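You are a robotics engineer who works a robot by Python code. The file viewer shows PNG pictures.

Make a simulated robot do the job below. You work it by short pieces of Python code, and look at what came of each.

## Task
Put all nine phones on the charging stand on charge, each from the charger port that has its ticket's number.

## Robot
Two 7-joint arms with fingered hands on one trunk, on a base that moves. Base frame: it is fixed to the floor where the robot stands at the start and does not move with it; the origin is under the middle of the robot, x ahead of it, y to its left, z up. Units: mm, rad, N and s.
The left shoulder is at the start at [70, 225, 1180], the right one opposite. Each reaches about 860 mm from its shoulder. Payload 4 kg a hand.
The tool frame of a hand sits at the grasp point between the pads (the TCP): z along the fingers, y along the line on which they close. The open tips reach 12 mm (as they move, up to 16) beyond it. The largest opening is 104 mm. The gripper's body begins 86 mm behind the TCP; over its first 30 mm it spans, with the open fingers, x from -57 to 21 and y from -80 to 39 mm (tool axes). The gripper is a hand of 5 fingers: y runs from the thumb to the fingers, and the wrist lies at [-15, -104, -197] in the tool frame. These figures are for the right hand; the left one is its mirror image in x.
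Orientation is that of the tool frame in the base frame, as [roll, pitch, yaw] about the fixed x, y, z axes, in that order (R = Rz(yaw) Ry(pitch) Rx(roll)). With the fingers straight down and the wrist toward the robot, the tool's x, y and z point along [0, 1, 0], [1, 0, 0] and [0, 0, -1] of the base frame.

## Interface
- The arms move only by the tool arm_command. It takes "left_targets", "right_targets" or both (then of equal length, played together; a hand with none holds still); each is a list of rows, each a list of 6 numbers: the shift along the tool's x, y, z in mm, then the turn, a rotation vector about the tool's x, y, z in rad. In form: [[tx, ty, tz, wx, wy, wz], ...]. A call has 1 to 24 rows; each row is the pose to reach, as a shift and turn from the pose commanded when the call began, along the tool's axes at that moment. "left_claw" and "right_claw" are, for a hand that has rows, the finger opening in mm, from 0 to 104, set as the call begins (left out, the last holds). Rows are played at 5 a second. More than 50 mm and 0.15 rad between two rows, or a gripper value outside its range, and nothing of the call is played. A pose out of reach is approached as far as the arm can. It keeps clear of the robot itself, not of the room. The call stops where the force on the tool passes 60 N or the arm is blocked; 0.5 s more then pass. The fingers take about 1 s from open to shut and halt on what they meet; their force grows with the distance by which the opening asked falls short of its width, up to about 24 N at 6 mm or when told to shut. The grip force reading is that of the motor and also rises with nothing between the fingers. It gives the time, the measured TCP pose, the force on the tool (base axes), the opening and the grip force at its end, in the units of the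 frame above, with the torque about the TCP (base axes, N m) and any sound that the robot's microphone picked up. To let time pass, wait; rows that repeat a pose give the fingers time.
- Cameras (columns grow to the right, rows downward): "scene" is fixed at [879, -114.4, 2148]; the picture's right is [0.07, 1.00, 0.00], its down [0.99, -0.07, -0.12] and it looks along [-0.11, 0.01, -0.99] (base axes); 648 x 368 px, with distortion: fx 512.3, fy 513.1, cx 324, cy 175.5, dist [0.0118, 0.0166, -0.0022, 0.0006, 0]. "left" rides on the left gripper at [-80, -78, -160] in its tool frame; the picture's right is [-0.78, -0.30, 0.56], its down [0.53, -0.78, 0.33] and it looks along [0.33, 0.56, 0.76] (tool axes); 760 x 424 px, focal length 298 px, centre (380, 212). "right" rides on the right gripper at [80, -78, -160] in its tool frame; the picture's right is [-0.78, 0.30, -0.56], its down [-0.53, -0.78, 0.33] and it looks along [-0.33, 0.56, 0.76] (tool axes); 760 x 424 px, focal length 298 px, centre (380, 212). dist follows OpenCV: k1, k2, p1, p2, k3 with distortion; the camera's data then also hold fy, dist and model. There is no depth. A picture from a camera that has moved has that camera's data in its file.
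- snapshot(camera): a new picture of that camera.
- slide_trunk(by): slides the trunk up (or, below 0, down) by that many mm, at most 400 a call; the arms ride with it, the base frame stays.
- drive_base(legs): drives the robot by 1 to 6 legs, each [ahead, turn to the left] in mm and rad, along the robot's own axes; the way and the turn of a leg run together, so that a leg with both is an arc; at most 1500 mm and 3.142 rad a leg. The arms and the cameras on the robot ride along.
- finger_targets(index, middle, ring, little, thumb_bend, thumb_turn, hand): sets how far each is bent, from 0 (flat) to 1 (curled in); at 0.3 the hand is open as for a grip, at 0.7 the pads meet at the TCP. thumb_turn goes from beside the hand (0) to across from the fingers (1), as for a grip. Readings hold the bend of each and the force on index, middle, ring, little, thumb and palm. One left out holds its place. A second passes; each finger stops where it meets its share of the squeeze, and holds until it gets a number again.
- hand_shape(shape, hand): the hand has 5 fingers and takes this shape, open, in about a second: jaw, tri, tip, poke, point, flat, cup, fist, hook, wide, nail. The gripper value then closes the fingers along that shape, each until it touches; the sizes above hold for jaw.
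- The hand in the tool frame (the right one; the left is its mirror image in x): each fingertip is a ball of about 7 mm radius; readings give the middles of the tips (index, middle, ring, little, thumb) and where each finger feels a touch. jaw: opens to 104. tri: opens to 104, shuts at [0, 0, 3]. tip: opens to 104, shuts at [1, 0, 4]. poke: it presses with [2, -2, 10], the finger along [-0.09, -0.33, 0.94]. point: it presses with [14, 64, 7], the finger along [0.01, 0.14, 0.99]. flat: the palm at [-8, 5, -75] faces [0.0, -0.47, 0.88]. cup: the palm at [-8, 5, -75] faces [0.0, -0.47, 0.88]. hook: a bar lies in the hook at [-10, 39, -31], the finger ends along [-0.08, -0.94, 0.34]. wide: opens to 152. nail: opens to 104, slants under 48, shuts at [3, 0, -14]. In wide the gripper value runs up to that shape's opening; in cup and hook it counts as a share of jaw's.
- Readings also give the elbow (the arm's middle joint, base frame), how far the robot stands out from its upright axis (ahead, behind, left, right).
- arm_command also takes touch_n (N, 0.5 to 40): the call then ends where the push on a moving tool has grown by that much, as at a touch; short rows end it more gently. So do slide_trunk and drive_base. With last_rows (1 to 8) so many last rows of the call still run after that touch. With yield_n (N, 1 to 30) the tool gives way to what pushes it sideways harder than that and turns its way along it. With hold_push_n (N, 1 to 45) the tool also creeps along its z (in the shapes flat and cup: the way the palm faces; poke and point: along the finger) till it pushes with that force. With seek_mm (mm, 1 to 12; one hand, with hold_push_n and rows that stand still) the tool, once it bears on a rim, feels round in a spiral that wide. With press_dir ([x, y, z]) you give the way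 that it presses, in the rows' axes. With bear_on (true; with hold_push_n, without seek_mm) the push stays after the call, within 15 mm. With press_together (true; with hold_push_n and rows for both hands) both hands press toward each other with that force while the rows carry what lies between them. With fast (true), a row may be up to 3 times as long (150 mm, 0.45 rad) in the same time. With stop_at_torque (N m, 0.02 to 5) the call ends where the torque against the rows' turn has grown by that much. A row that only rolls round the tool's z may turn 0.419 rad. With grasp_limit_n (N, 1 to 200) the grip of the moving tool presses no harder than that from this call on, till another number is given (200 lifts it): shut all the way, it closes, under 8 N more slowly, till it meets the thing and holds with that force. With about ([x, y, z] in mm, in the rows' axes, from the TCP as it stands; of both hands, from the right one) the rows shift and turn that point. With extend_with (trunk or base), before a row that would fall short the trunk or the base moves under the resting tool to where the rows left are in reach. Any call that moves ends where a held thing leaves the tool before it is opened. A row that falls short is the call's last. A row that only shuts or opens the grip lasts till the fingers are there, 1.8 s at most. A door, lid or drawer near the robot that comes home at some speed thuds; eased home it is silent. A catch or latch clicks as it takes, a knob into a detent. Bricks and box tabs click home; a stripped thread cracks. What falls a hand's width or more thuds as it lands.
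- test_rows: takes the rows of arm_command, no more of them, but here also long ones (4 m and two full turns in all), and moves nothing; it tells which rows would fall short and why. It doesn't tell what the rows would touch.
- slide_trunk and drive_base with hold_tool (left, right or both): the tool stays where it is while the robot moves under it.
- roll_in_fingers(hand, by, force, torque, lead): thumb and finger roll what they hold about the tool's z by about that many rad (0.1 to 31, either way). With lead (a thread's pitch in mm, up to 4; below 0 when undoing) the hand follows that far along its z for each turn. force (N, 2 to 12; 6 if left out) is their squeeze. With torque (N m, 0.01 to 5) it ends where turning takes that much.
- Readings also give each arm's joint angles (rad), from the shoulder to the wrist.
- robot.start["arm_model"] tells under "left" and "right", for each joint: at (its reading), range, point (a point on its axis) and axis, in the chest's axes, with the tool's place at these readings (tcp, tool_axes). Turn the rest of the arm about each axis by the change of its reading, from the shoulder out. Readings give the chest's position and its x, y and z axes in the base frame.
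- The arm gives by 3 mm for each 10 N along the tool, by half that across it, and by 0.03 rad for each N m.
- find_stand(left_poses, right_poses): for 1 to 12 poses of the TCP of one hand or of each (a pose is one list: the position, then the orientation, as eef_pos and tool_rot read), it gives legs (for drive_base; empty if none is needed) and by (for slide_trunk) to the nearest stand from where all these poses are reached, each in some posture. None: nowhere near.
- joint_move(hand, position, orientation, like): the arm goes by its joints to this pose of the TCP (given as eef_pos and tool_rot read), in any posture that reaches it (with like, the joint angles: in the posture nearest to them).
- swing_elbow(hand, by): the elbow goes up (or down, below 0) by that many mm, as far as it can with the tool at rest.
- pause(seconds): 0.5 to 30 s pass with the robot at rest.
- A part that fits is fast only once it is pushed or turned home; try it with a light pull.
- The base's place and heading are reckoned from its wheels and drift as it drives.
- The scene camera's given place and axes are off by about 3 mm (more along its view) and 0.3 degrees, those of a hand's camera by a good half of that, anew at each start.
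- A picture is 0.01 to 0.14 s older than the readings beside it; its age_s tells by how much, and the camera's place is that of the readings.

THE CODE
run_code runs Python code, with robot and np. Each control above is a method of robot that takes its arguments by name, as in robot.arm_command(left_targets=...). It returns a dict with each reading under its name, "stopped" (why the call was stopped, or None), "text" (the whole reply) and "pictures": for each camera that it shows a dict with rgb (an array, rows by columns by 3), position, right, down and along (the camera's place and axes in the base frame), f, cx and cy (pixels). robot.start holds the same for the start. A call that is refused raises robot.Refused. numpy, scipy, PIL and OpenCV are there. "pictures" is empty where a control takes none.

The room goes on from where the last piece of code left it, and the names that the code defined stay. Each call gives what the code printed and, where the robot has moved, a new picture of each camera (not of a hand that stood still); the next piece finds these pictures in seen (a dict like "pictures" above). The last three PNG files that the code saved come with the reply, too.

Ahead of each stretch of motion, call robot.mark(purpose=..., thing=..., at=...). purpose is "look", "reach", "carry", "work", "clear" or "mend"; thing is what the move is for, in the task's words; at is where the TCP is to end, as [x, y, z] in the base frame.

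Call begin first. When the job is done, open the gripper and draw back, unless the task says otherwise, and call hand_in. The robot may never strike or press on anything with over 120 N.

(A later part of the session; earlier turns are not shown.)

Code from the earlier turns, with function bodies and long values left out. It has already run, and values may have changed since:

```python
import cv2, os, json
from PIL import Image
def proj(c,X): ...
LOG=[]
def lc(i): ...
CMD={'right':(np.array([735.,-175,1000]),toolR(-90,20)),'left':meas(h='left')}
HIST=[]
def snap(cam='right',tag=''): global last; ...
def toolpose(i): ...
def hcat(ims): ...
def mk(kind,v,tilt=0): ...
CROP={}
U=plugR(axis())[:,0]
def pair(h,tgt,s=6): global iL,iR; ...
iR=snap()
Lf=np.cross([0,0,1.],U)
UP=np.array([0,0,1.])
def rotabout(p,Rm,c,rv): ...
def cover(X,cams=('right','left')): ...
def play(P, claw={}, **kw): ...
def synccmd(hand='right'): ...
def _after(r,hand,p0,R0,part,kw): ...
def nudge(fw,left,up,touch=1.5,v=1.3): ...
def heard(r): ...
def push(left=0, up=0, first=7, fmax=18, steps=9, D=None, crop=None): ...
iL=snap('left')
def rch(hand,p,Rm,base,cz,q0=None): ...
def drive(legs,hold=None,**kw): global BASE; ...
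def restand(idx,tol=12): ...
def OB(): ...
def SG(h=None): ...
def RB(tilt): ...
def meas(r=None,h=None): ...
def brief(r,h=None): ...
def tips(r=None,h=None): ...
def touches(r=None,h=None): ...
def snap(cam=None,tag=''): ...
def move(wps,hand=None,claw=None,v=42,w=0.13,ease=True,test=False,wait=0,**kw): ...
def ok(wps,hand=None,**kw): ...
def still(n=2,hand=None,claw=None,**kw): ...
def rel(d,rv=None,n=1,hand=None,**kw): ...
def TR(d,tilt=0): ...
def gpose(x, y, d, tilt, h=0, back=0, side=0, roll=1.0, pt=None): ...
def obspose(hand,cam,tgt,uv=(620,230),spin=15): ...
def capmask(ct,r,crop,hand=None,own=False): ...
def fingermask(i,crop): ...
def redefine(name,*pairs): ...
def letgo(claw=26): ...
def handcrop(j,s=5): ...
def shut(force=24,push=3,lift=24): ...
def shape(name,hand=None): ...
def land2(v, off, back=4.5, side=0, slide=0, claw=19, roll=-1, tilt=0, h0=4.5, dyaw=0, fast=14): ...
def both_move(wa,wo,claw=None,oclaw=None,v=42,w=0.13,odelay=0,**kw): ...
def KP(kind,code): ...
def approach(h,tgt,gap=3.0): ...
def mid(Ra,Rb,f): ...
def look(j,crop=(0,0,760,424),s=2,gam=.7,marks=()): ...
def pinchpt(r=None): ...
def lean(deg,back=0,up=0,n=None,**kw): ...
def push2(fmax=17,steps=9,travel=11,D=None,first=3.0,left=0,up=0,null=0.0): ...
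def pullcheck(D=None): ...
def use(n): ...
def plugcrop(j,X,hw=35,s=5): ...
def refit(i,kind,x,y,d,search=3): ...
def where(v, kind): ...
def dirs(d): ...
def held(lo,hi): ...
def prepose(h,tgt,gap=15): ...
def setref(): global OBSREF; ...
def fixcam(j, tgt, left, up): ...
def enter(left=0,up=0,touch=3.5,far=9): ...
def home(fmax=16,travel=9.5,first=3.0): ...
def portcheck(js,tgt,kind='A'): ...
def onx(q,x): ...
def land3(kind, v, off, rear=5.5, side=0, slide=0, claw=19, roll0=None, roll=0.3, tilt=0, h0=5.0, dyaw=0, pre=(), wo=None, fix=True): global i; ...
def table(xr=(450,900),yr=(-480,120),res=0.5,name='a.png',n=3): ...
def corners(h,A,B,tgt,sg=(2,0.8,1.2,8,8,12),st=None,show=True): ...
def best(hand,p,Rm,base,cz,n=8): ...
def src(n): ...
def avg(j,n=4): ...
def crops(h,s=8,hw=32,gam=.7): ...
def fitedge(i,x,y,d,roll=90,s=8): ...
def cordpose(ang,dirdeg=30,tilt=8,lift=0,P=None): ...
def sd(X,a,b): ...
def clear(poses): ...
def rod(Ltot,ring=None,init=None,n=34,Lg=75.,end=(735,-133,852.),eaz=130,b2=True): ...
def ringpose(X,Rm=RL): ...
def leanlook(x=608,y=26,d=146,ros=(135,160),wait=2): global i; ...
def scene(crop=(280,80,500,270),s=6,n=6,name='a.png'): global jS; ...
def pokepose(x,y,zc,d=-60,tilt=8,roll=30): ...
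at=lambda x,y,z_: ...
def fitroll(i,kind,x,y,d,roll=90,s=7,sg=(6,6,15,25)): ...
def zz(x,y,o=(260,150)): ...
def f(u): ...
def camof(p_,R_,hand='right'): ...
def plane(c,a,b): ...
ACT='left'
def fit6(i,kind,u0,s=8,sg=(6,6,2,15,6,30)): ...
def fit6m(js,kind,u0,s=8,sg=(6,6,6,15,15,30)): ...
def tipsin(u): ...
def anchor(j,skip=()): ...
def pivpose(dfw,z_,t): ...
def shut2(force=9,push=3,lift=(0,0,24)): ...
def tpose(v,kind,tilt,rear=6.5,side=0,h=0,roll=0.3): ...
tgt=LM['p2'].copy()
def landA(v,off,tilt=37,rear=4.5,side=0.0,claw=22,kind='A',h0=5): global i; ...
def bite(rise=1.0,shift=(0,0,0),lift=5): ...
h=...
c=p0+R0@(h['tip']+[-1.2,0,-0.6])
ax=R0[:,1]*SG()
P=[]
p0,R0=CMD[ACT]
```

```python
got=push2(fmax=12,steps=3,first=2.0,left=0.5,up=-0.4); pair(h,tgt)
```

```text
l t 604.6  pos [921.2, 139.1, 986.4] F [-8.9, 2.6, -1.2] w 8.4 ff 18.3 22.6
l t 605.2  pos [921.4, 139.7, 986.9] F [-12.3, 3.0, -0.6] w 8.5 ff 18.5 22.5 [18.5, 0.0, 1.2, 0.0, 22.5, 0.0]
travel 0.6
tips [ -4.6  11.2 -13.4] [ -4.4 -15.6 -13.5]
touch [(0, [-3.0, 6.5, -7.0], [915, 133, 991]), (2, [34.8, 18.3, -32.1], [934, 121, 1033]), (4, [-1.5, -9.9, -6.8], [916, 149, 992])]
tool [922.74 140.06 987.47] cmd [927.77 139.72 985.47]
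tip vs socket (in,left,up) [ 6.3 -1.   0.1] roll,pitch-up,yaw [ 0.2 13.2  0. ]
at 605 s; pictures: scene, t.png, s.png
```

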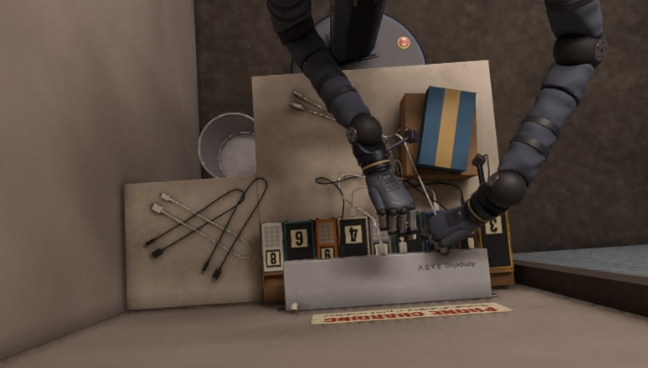

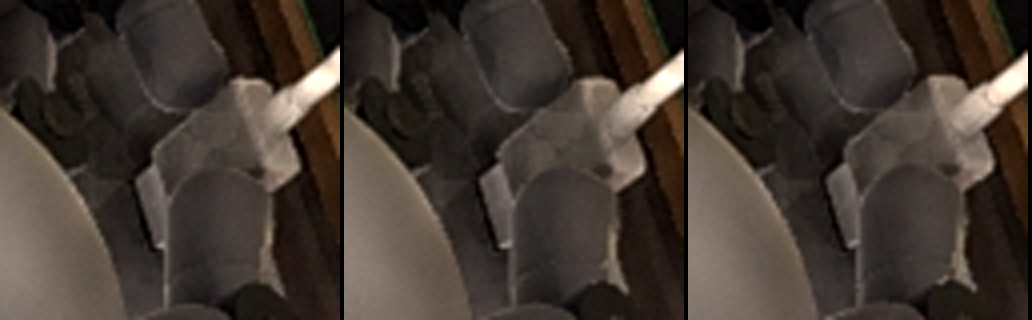

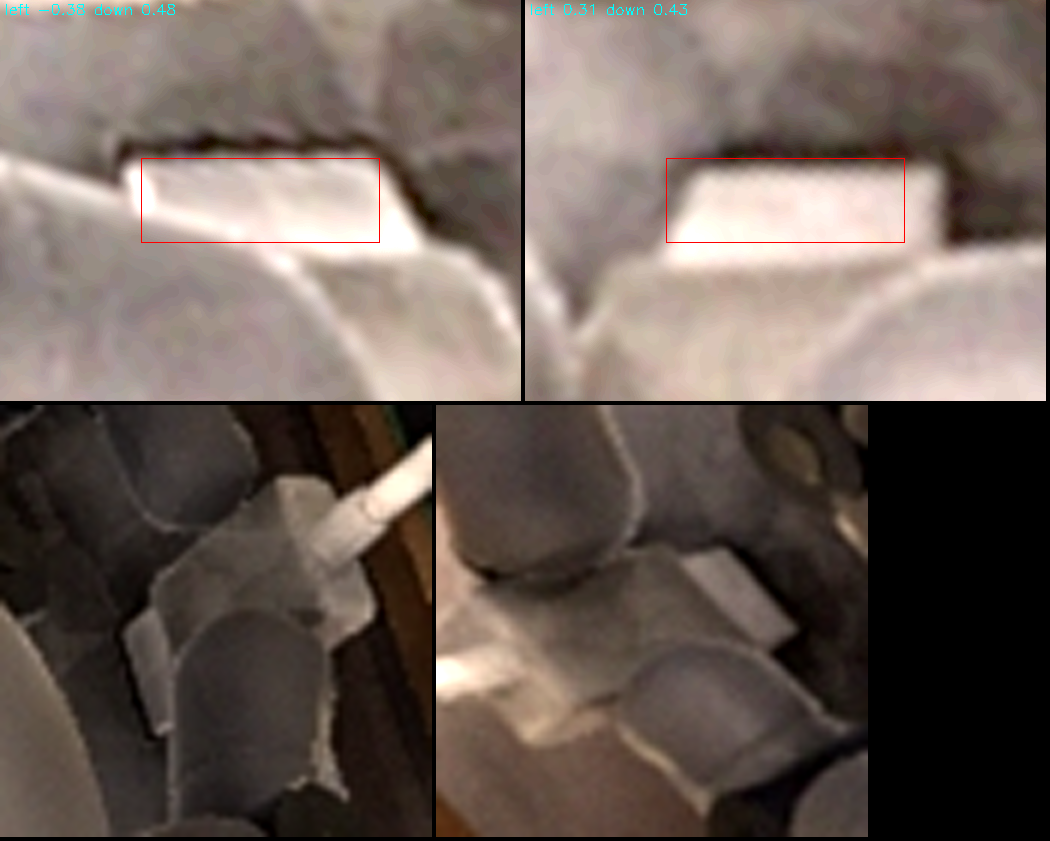

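```python
def big(h,s=8,hw=32,name='s.png',gam=.8,d=(0,0,0)):
    pv,Rv=toolpose(iR); P_=pv+Rv@h['p']+np.array(d); ims=[]
    for j in(iR,iL):
        u_=proj(lc(j),P_).round().astype(int); CROP[j]=(u_[0]-hw,u_[1]-hw,u_[0]+hw,u_[1]+hw,s)
        # average a few pictures against the grain
        a=np.mean([LOG[j]['c']['rgb'].astype(float)]+[robot.snapshot(camera=LOG[j]['cam'])['pictures'][LOG[j]['cam']]['rgb'].astype(float) for _ in range(3)],0)
        a=a[CROP[j][1]:CROP[j][3],CROP[j][0]:CROP[j][2]].astype(np.float32); a=cv2.resize(a,None,fx=s,fy=s,interpolation=cv2.INTER_CUBIC)
        lo,hi=np.percentile(a,1),np.percentile(a,96); ims.append((255*np.clip((a-lo)/(hi-lo),0,1)**gam).astype(np.uint8))
    Image.fromarray(hcat(ims)).save(name)
big(h)
```

```text
at 605 s; pictures: s.png
```

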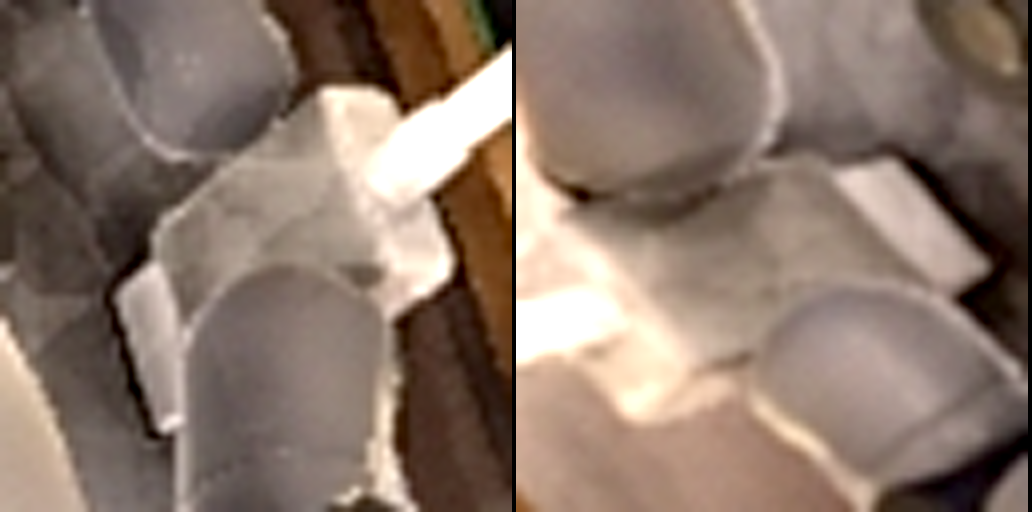

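```python
h2=corners(h,{'FR':(155,232),'RR':(323,90),'RRb':(385,90),'RLb':(452,275),'RL':(388,285,2),'TR':(118,292),'TL':(155,428,2),'S':(440,115,2)},{'FL':(808,155),'TL':(892,158,1.5),'TR':(988,268,1.5),'RL':(560,210,2),'RR':(690,372,1.5),'RRb':(635,420,1.5)},tgt)
print(meas()[0],CMD[ACT][0])
```

```text
corners [-2.94 -1.25 -1.93 -3.42 17.87 -1.4 ] tool shift [ 0.01 -0.01 -0.45] tip [16.11 -0.1   4.67] res 1.0
tip vs socket (in,left,up) [ 4.2 -0.9 -2.4] roll,pitch-up,yaw [-0.6 14.6  0.4]
[921.4 139.7 986.9] [927.77 139.72 985.47]
at 605 s; pictures: o.png
```

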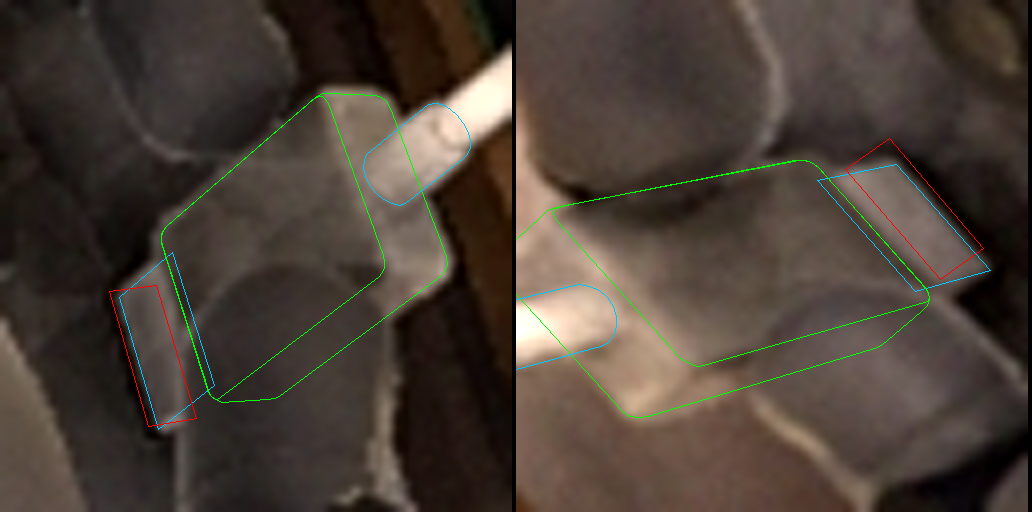

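```python
p0,R0=CMD[ACT]
r=play({ACT:[(p0-1.2*U+0.8*UP,R0),(p0-1.8*U+1.6*UP,R0)]}); tips(); touches(); pair(h2,tgt)
```

```text
l t 605.8  pos [923.3, 138.9, 987.3] F [-8.2, 2.9, -2.3] w 8.4 ff 17.6 22.8 [17.6, 0.0, 0.9, 0.1, 22.8, 0.0]
tips [ -4.6  11.2 -13.4] [ -4.4 -15.6 -13.5]
touch [(0, [-3.6, 6.3, -7.1], [917, 132, 991]), (2, [34.8, 18.4, -32.0], [936, 120, 1033]), (4, [-1.9, -9.7, -6.5], [917, 148, 992])]
tool [922.81 140.09 987.91] cmd [925.97 139.73 987.07]
tip vs socket (in,left,up) [ 4.3 -0.9 -1.4] roll,pitch-up,yaw [-0.6 14.7  0.3]
at 606 s; pictures: scene, s.png
```

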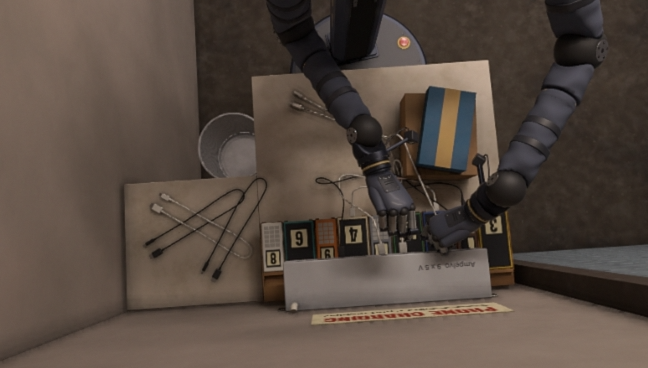

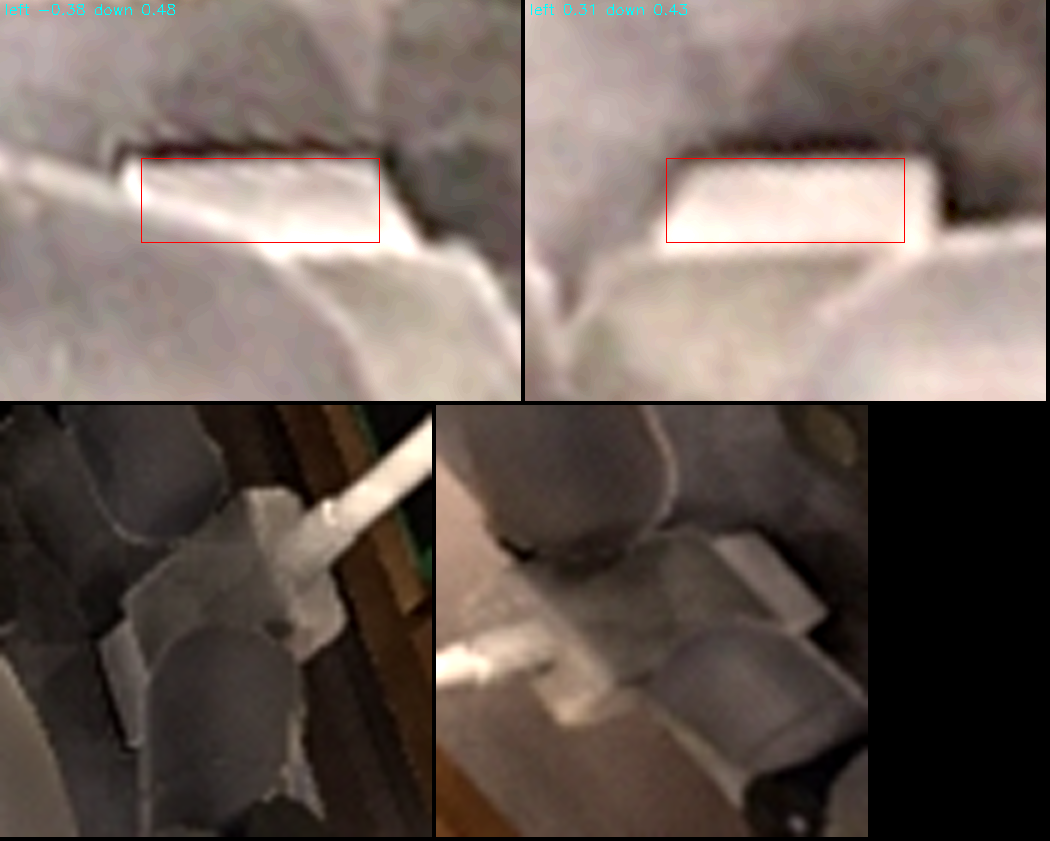

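```python
p0,R0=CMD[ACT]
r=play({ACT:[(p0+1.0*UP+.3*Lf,R0),(p0+0.3*U+2.0*UP+.3*Lf,R0)]}); tips(); touches(); pair(h2,tgt)
```

```text
l t 606.6  pos [922.5, 139.0, 989.6] F [-6.5, 0.9, -3.3] w 8.3 ff 19.0 22.4 [19.0, 0.1, 1.0, 0.0, 22.4, 0.1]
tips [ -4.6  11.2 -13.4] [ -4.4 -15.6 -13.5]
touch [(0, [-2.9, 6.4, -6.5], [917, 132, 993]), (2, [35.1, 17.7, -31.9], [935, 121, 1035]), (4, [-2.0, -10.2, -6.2], [917, 149, 994])]
tool [923.   140.21 989.13] cmd [926.28 140.03 989.07]
tip vs socket (in,left,up) [ 4.5 -0.8 -0.2] roll,pitch-up,yaw [-0.6 14.6  0.2]
at 607 s; pictures: scene, s.png
```

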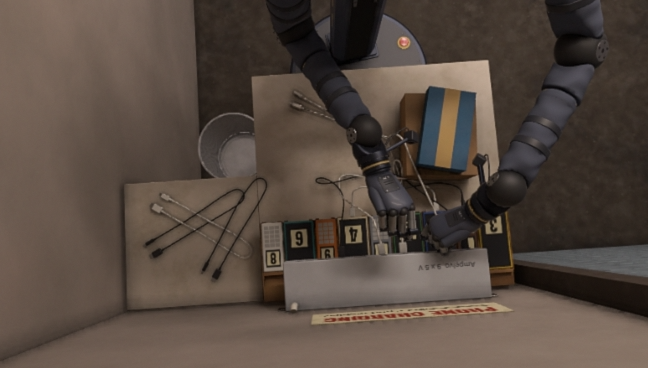

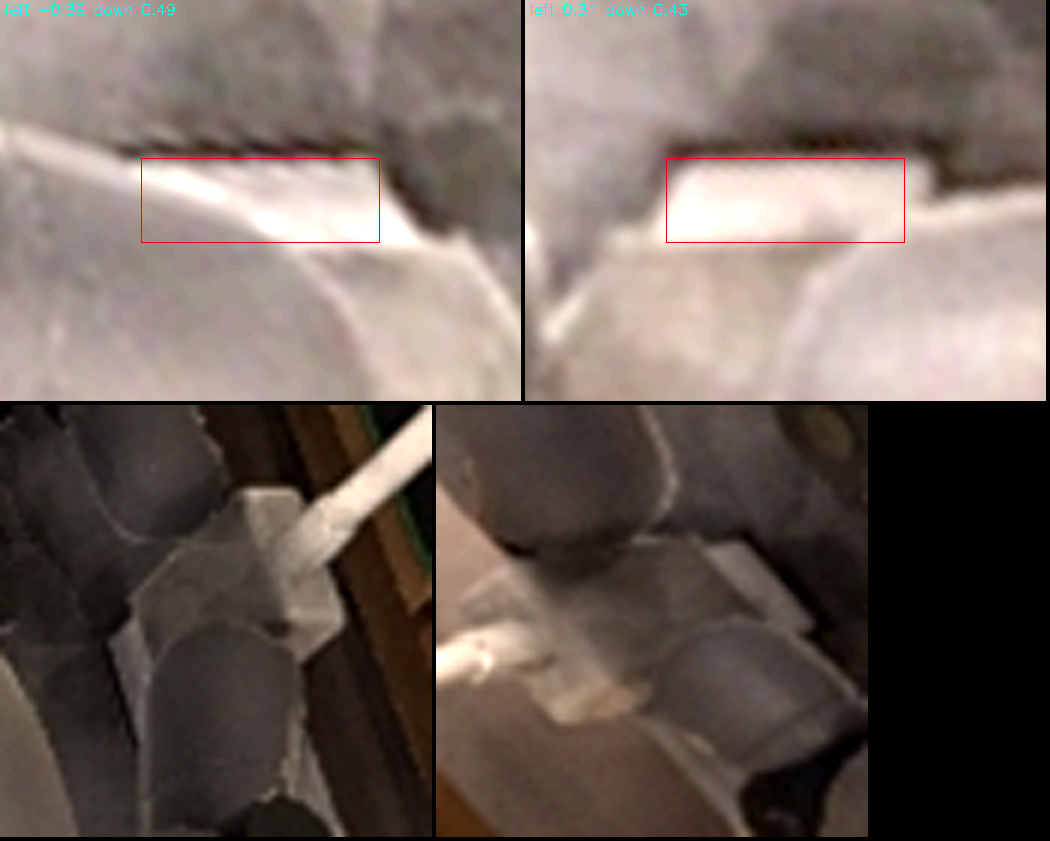

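```python
p0,R0=CMD[ACT]
r=play({ACT:[(p0+0.6*U+0.8*UP,R0),(p0+1.3*U+1.5*UP,R0)]}); tips(); touches(); pair(h2,tgt)
```

```text
l t 607.2  pos [922.0, 137.8, 991.0] F [-8.6, -0.3, -4.5] w 8.0 ff 20.5 22.9 [20.5, 0.0, 2.2, 0.0, 22.9, 0.0]
tips [ -4.6  11.2 -13.4] [ -5.5 -15.2 -14.4]
touch [(0, [-3.2, 6.2, -7.0], [916, 131, 995]), (2, [34.5, 17.5, -32.4], [934, 120, 1037]), (4, [-2.3, -10.1, -7.5], [915, 147, 996])]
tool [923.31 139.58 990.47] cmd [927.58 140.02 990.57]
tip vs socket (in,left,up) [ 4.8 -1.4  1.1] roll,pitch-up,yaw [-0.7 14.6  0.2]
at 607 s; pictures: scene, s.png
```

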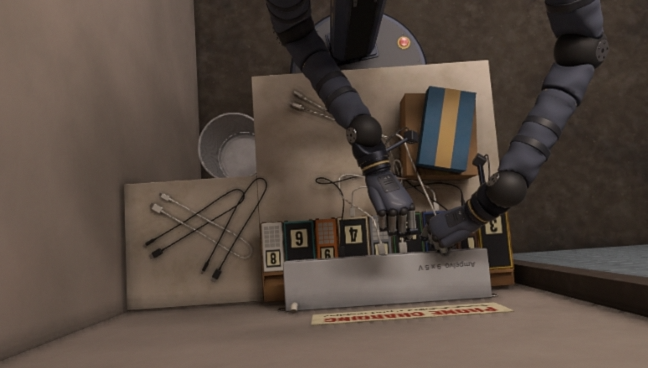

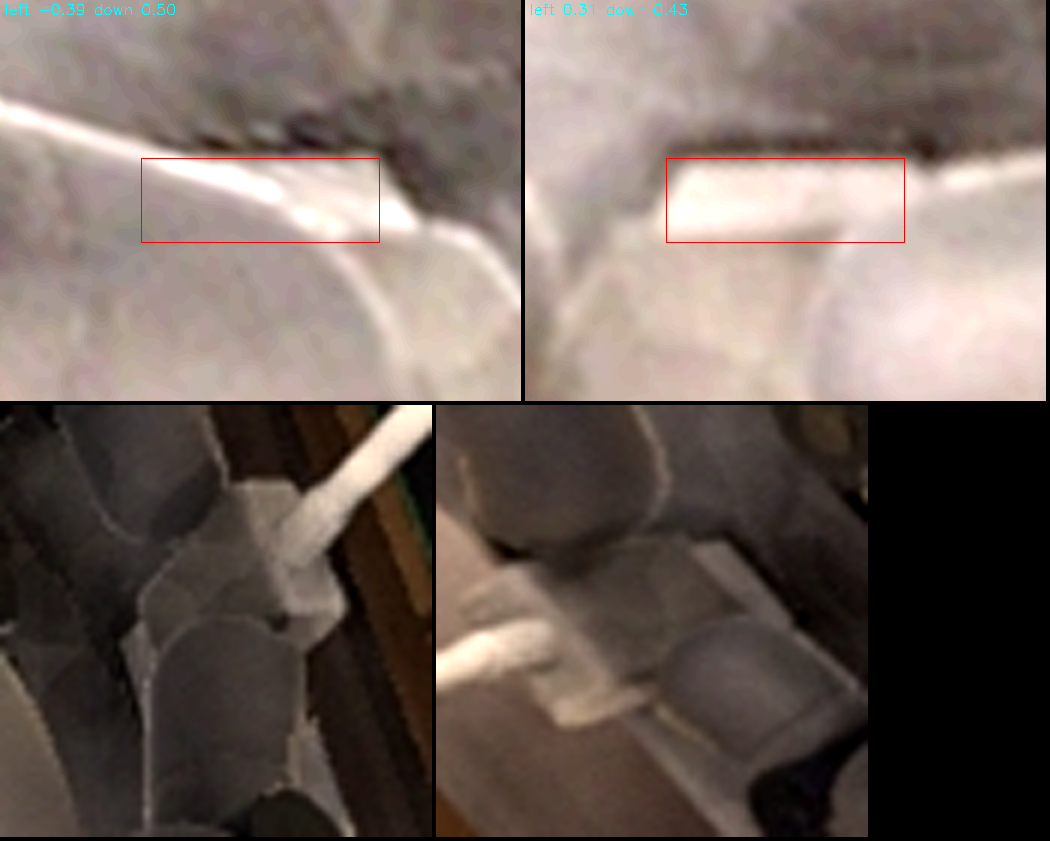

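```python
r=lean(7,up=-0.6,n=3); tips(); touches(); pair(h2,tgt)
```

```text
l t 608.1  pos [925.2, 139.0, 995.2] F [-5.8, 0.6, -1.9] w 7.3 ff 20.5 20.9
tilt 40.7
tips [ -4.6  11.2 -13.4] [ -5.2 -14.7 -15.1]
touch [(0, [-4.5, 7.6, -7.5], [917, 131, 998]), (4, [-3.5, -9.2, -7.4], [917, 148, 999])]
tool [925.45 139.65 994.02] cmd [928.55 140.06 991.49]
tip vs socket (in,left,up) [ 6.2 -1.4  6.6] roll,pitch-up,yaw [-0.3 21.6 -0.1]
at 608 s; pictures: scene, left, s.png
```

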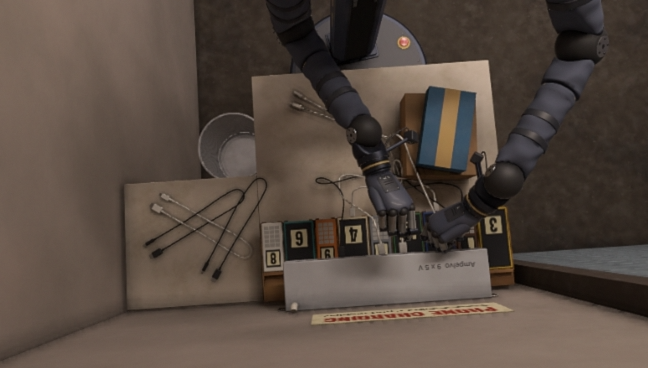

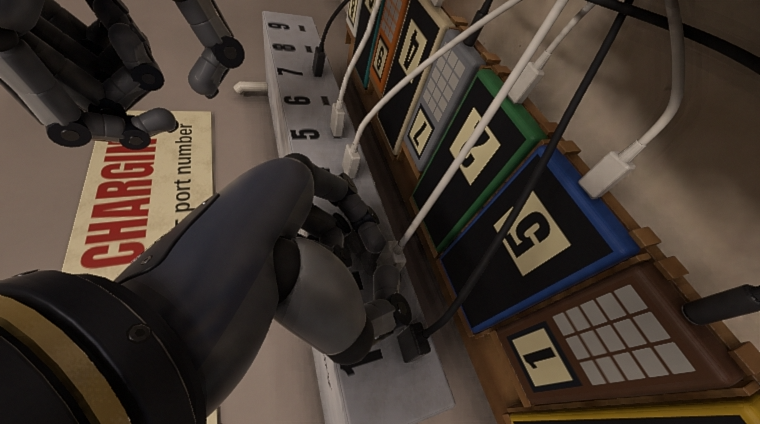

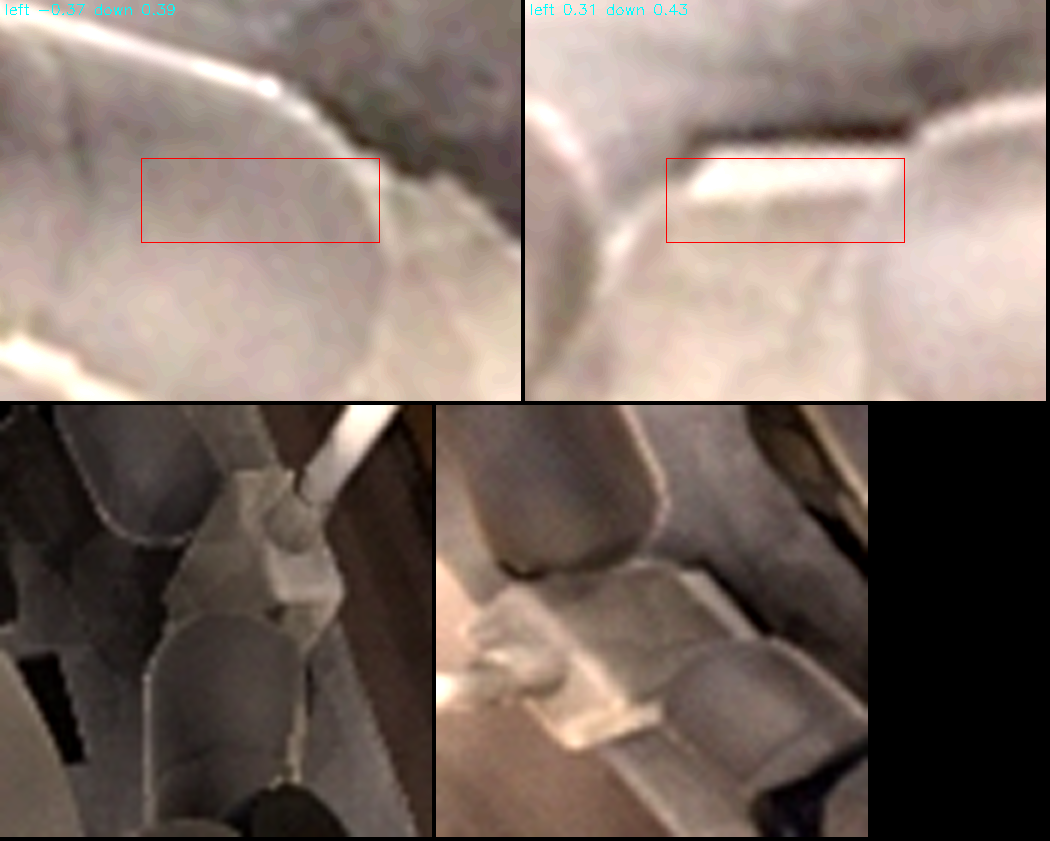

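```python
big(h2)
```

```text
at 608 s; pictures: s.png
```

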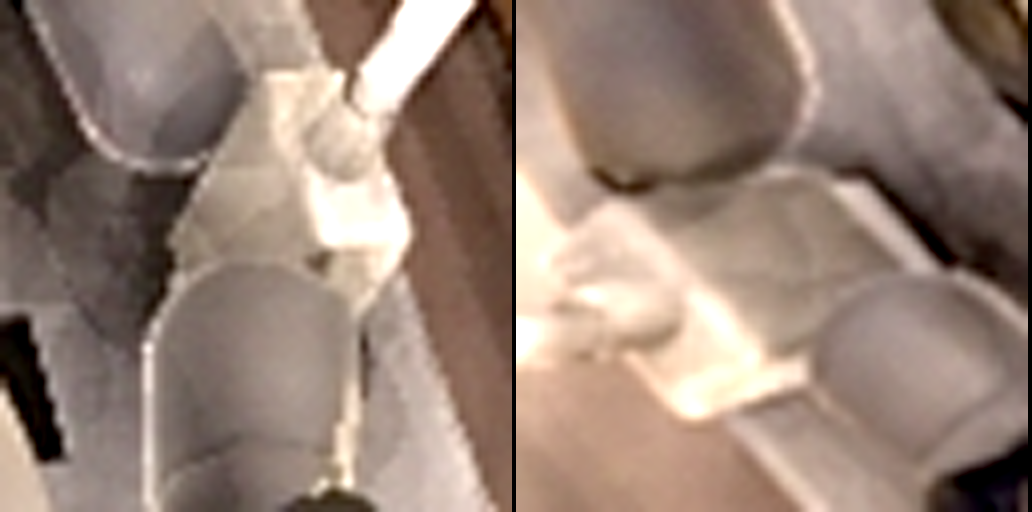

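```python
h3=mk('A',[-4,-1,-2,-3,-5,0],37)
h3=corners(h3,{'FR':(170,243),'RR':(265,75),'RRb':(340,75),'RLb':(408,240),'RL':(322,243),'S':(360,105,2)},{'FL':(802,170),'RL':(615,200),'RR':(765,360),'RRb':(688,415),'RLb':(550,262,1.5)},tgt,sg=(3,1,2,8,15,12))
```

```text
corners [-5.09 -0.51 -0.53  2.12  0.55 -0.02] tool shift [ 0.32 -0.1  -0.18] tip [11.15 -1.25 11.46] res 1.3
tip vs socket (in,left,up) [ 7.1 -0.2 -2. ] roll,pitch-up,yaw [0.6 4.4 5.7]
at 608 s; pictures: o.png
```

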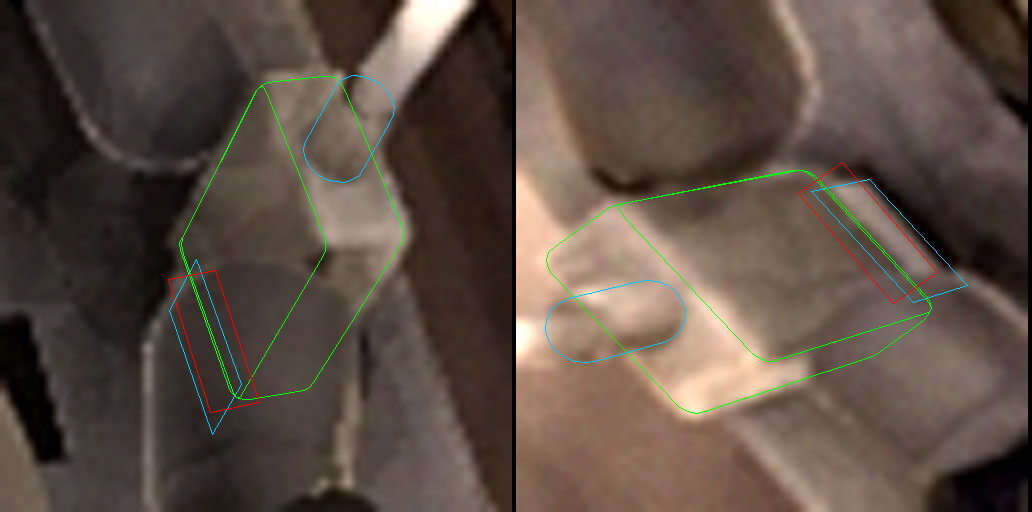

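```python
got=push2(fmax=15,steps=6,first=2.2,left=0.4,up=-0.5); pair(h3,tgt)
```

```text
l t 608.6  pos [925.4, 139.0, 995.0] F [-8.9, 1.0, 0.2] w 7.8 ff 21.3 22.7
l t 609.0  pos [925.3, 139.4, 994.5] F [-12.6, 1.7, 0.7] w 7.7 ff 21.6 24.5
l t 609.6  pos [925.4, 138.2, 995.6] F [-13.5, 2.7, 1.1] w 8.5 ff 21.8 24.7
l t 610.2  pos [928.6, 140.0, 995.1] F [-13.1, 1.5, 1.1] w 8.6 ff 21.4 25.1 [21.4, 0.0, 1.2, 0.1, 25.1, 0.1]
l t 610.7  pos [928.7, 140.0, 995.1] F [-14.4, 3.0, 0.5] w 8.9 ff 21.7 25.4 [21.7, 0.0, 1.0, 0.0, 25.4, 0.0]
l t 611.3  pos [930.5, 139.2, 995.5] F [-14.8, 3.3, 3.0] w 8.9 ff 20.2 24.7 [20.2, 0.0, 6.4, 0.1, 24.7, 0.0]
travel 5.3
tips [ -4.4  11.8 -13.3] [ -3.7 -14.6 -14.6]
touch [(0, [-5.2, 6.1, -6.7], [923, 133, 997]), (2, [30.0, 10.6, -35.4], [930, 128, 1042]), (4, [-5.8, -8.9, -8.5], [920, 147, 998])]
tool [931.65 139.25 996.27] cmd [937.66 140.41 990.99]
tip vs socket (in,left,up) [13.  -0.5  0.6] roll,pitch-up,yaw [0.5 4.8 5.5]
at 611 s; pictures: scene, left, t.png, s.png
```

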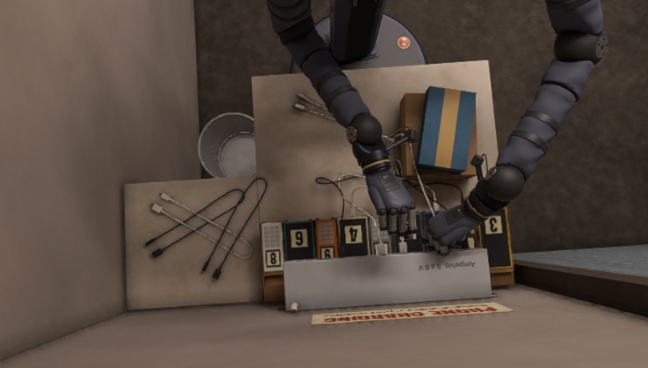

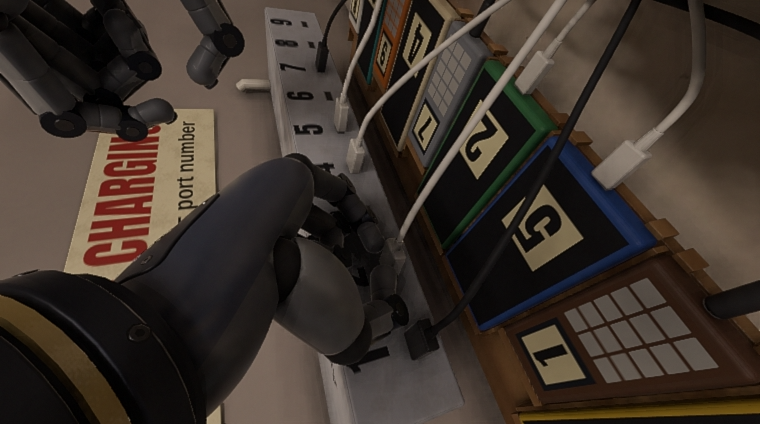

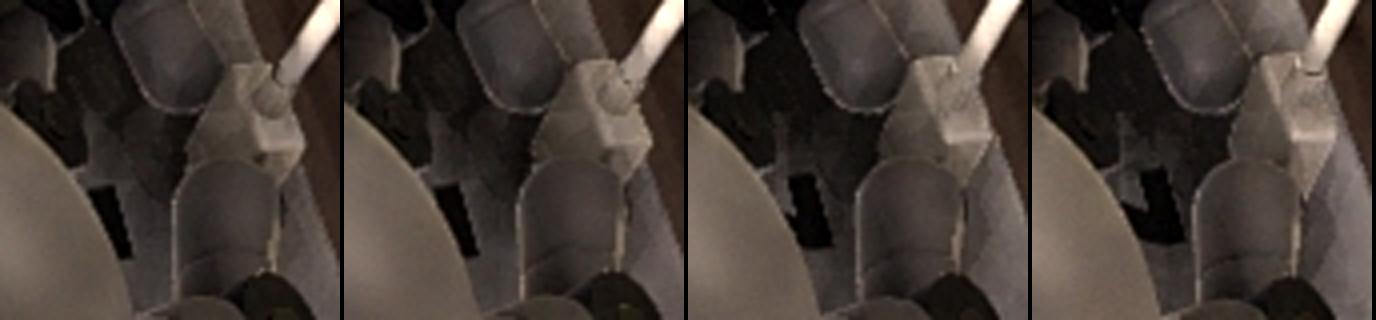

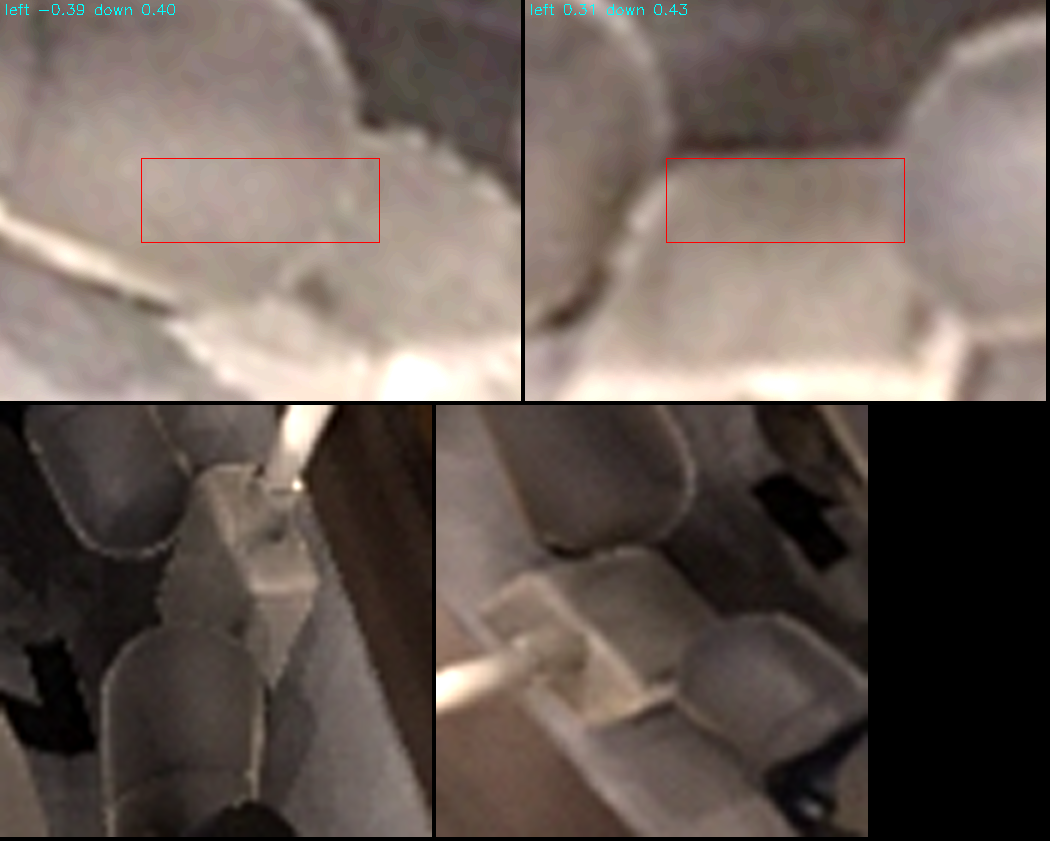

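```python
r=lean(4,up=-0.3,n=2); print(heard(r)); tips(); touches()
if not heard(r): got=push2(fmax=16,steps=3,first=1.2)
pair(h3,tgt)
```

```text
l t 612.1  pos [932.2, 138.4, 996.8] F [-12.8, 3.6, 2.4] w 9.0 ff 21.6 25.7
tilt 44.7
[]
tips [ -3.9  12.  -13.4] [ -4.4 -14.4 -16.6]
touch [(0, [-6.0, 6.7, -6.6], [924, 131, 997]), (4, [-5.9, -9.1, -8.0], [922, 147, 998])]
l t 612.6  pos [932.3, 138.5, 996.7] F [-13.5, 3.2, 2.7] w 9.1 ff 21.5 26.8
l t 613.1  pos [933.3, 137.9, 997.4] F [-15.3, 3.3, 3.2] w 9.1 ff 20.6 26.0
l t 613.8  pos [934.2, 139.8, 997.8] F [-13.5, 2.7, 5.7] w 9.5 ff 20.4 25.4 [20.4, 0.0, 0.7, 0.1, 25.4, 0.1]
travel 2.0
tips [ -2.6  10.1 -12.8] [ -5.4 -13.3 -14.7]
touch [(0, [-4.9, 7.0, -6.5], [927, 132, 999]), (2, [27.4, 18.3, -29.5], [934, 121, 1038]), (4, [-7.4, -8.7, -8.0], [923, 148, 998])]
tool [935.2  139.77 997.73] cmd [941.58 140.41 991.56]
tip vs socket (in,left,up) [16.6  0.   3. ] roll,pitch-up,yaw [0.6 8.4 5.6]
at 614 s; pictures: scene, left, t.png, s.png
```

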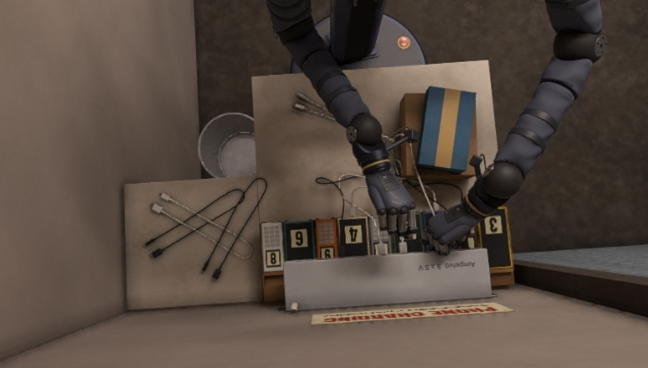

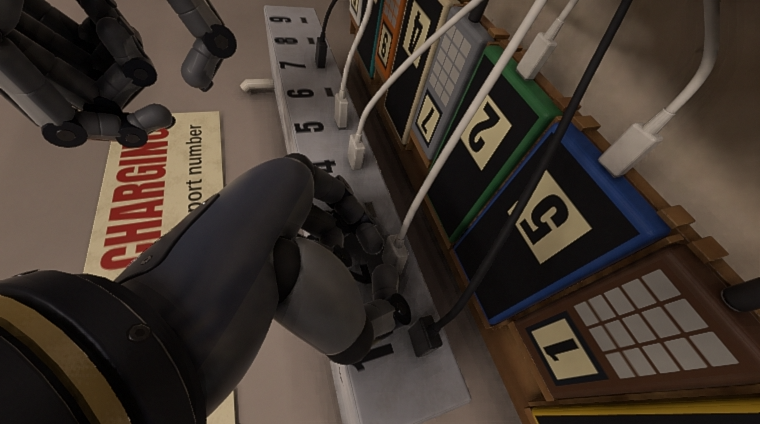

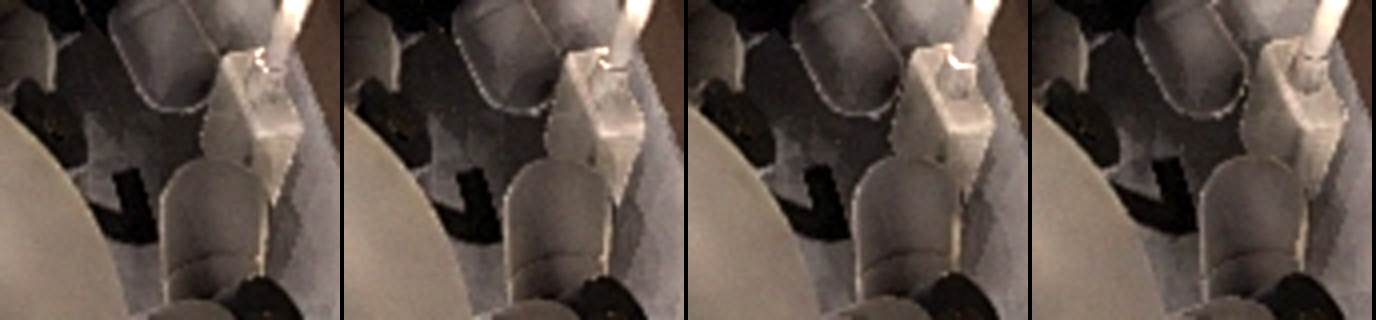

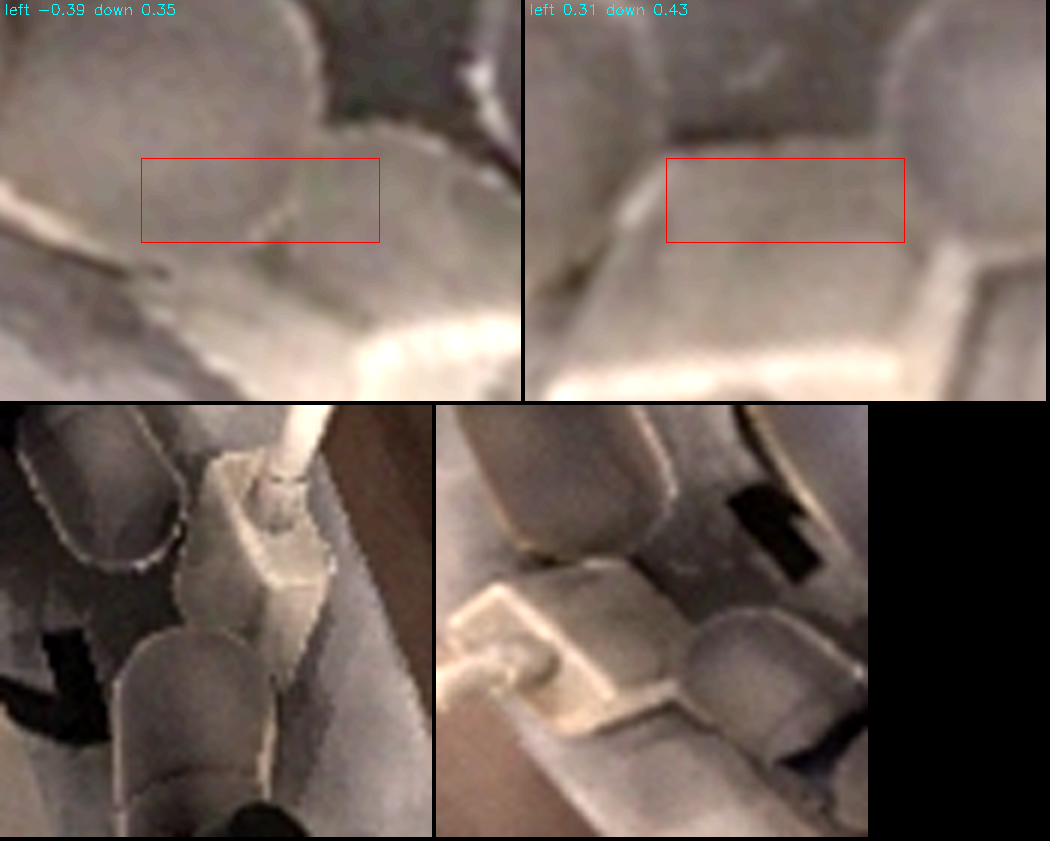

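```python
p0,R0=CMD[ACT]; pm=meas()[0]
r=play({ACT:[(np.array([937.5,140.2,993.5]),R0),(np.array([933.5,140,995.2]),R0)]})
r=play({ACT:[(np.array([932.8,140,995.2]),R0),(np.array([929,140,994.5]),R0),(np.array([925.5,140,992.5]),R0),(np.array([925,140,991.8]),R0)]},{ACT:17}); touches()
r=still(2,claw=0,grasp_limit_n=24); tips(); touches(); pair(h3,tgt)
```

```text
l t 614.5  pos [933.4, 139.5, 998.5] F [-0.3, 3.3, -0.4] w 7.8 ff 17.1 18.7
l t 616.4  pos [924.1, 138.0, 994.1] F [0.4, -1.4, 0.1] w 18.0 ff 0.0 0.1
touch None
l t 617.9  pos [924.0, 138.2, 994.6] F [-0.3, 1.6, 0.6] w 9.2 ff 9.4 9.9
tips [ -3.6  11.  -13.5] [ -2.7 -13.9 -14.6]
touch [(0, [-2.4, 7.1, -7.7], [917, 131, 998]), (4, [-3.1, -9.0, -6.9], [916, 147, 997])]
tool [924.76 139.61 994.34] cmd [925.  140.  991.8]
tip vs socket (in,left,up) [ 6.1 -0.1 -0.4] roll,pitch-up,yaw [0.6 8.4 5.9]
at 618 s; pictures: scene, left, s.png
```

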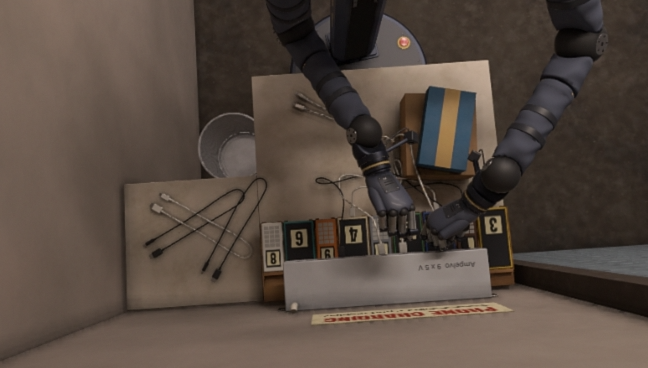

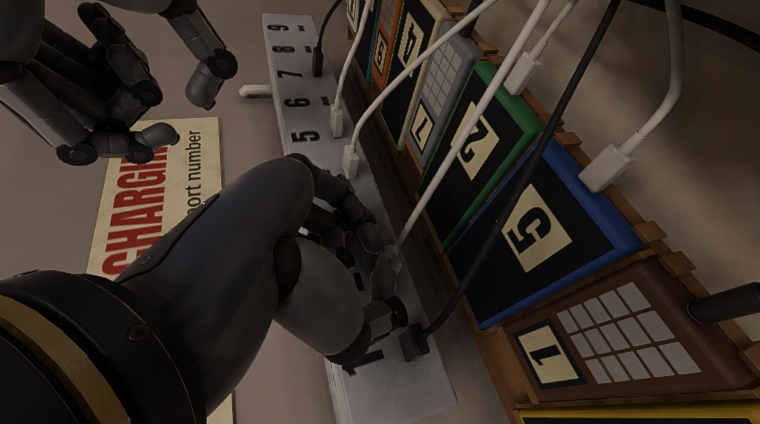

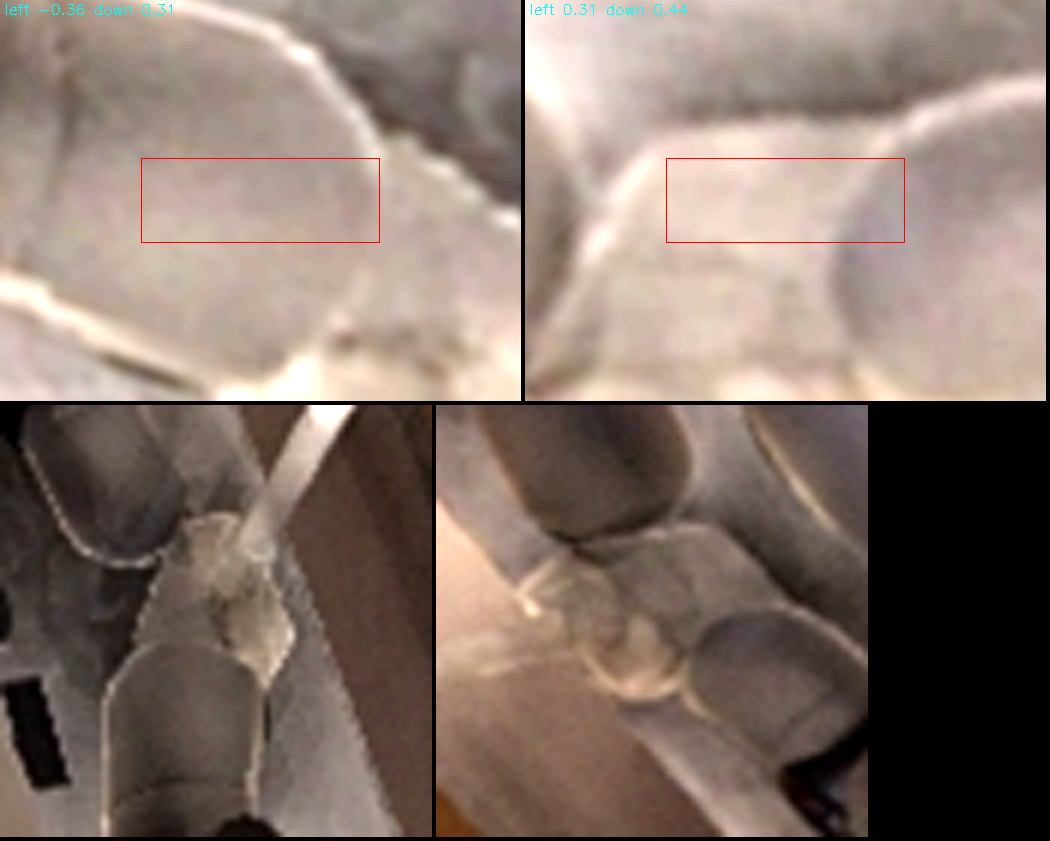

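```python
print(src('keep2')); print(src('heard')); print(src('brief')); print(heard(last))
```

```text
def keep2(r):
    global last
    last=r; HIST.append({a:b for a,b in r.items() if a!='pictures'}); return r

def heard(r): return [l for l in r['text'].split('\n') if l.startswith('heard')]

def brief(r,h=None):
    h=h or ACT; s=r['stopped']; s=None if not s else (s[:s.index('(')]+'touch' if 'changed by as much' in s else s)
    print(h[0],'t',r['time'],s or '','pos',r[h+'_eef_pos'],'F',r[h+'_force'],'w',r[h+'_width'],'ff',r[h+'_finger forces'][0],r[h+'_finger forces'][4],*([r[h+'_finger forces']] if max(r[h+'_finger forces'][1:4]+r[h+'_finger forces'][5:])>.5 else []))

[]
at 618 s; pictures: none, as the robot has not moved
```

```python
print([(r['time'],heard(r)) for r in HIST[-25:] if heard(r)])
got=push2(fmax=15,steps=5,first=2.5,left=0.3,up=0); pair(h3,tgt)
```

```text
[]
l t 618.6  pos [924.6, 138.1, 994.4] F [-3.0, 2.1, 2.1] w 9.4 ff 10.8 12.7
l t 619.2  pos [924.3, 137.8, 994.4] F [-7.9, 2.5, 1.2] w 9.0 ff 21.2 24.1
l t 619.8  pos [924.4, 139.3, 994.8] F [-14.0, 2.2, 2.9] w 9.1 ff 21.8 25.7
l t 620.3  pos [924.9, 139.3, 994.9] F [-12.7, 1.4, 3.5] w 8.9 ff 22.0 25.4
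l t 620.5  pos [925.1, 138.8, 994.6] F [-15.0, 1.4, 3.4] w 9.0 ff 22.1 26.0
travel 1.1
tips [ -2.7  10.9 -12.6] [ -3.8 -14.  -14.8]
touch [(0, [-2.2, 7.2, -7.1], [919, 131, 998]), (4, [-3.8, -8.6, -7.0], [917, 147, 997])]
tool [926.13 139.18 994.65] cmd [934.82 140.24 991.8 ]
tip vs socket (in,left,up) [ 7.5 -0.6 -0. ] roll,pitch-up,yaw [0.7 8.5 5.6]
at 621 s; pictures: scene, t.png, s.png
```

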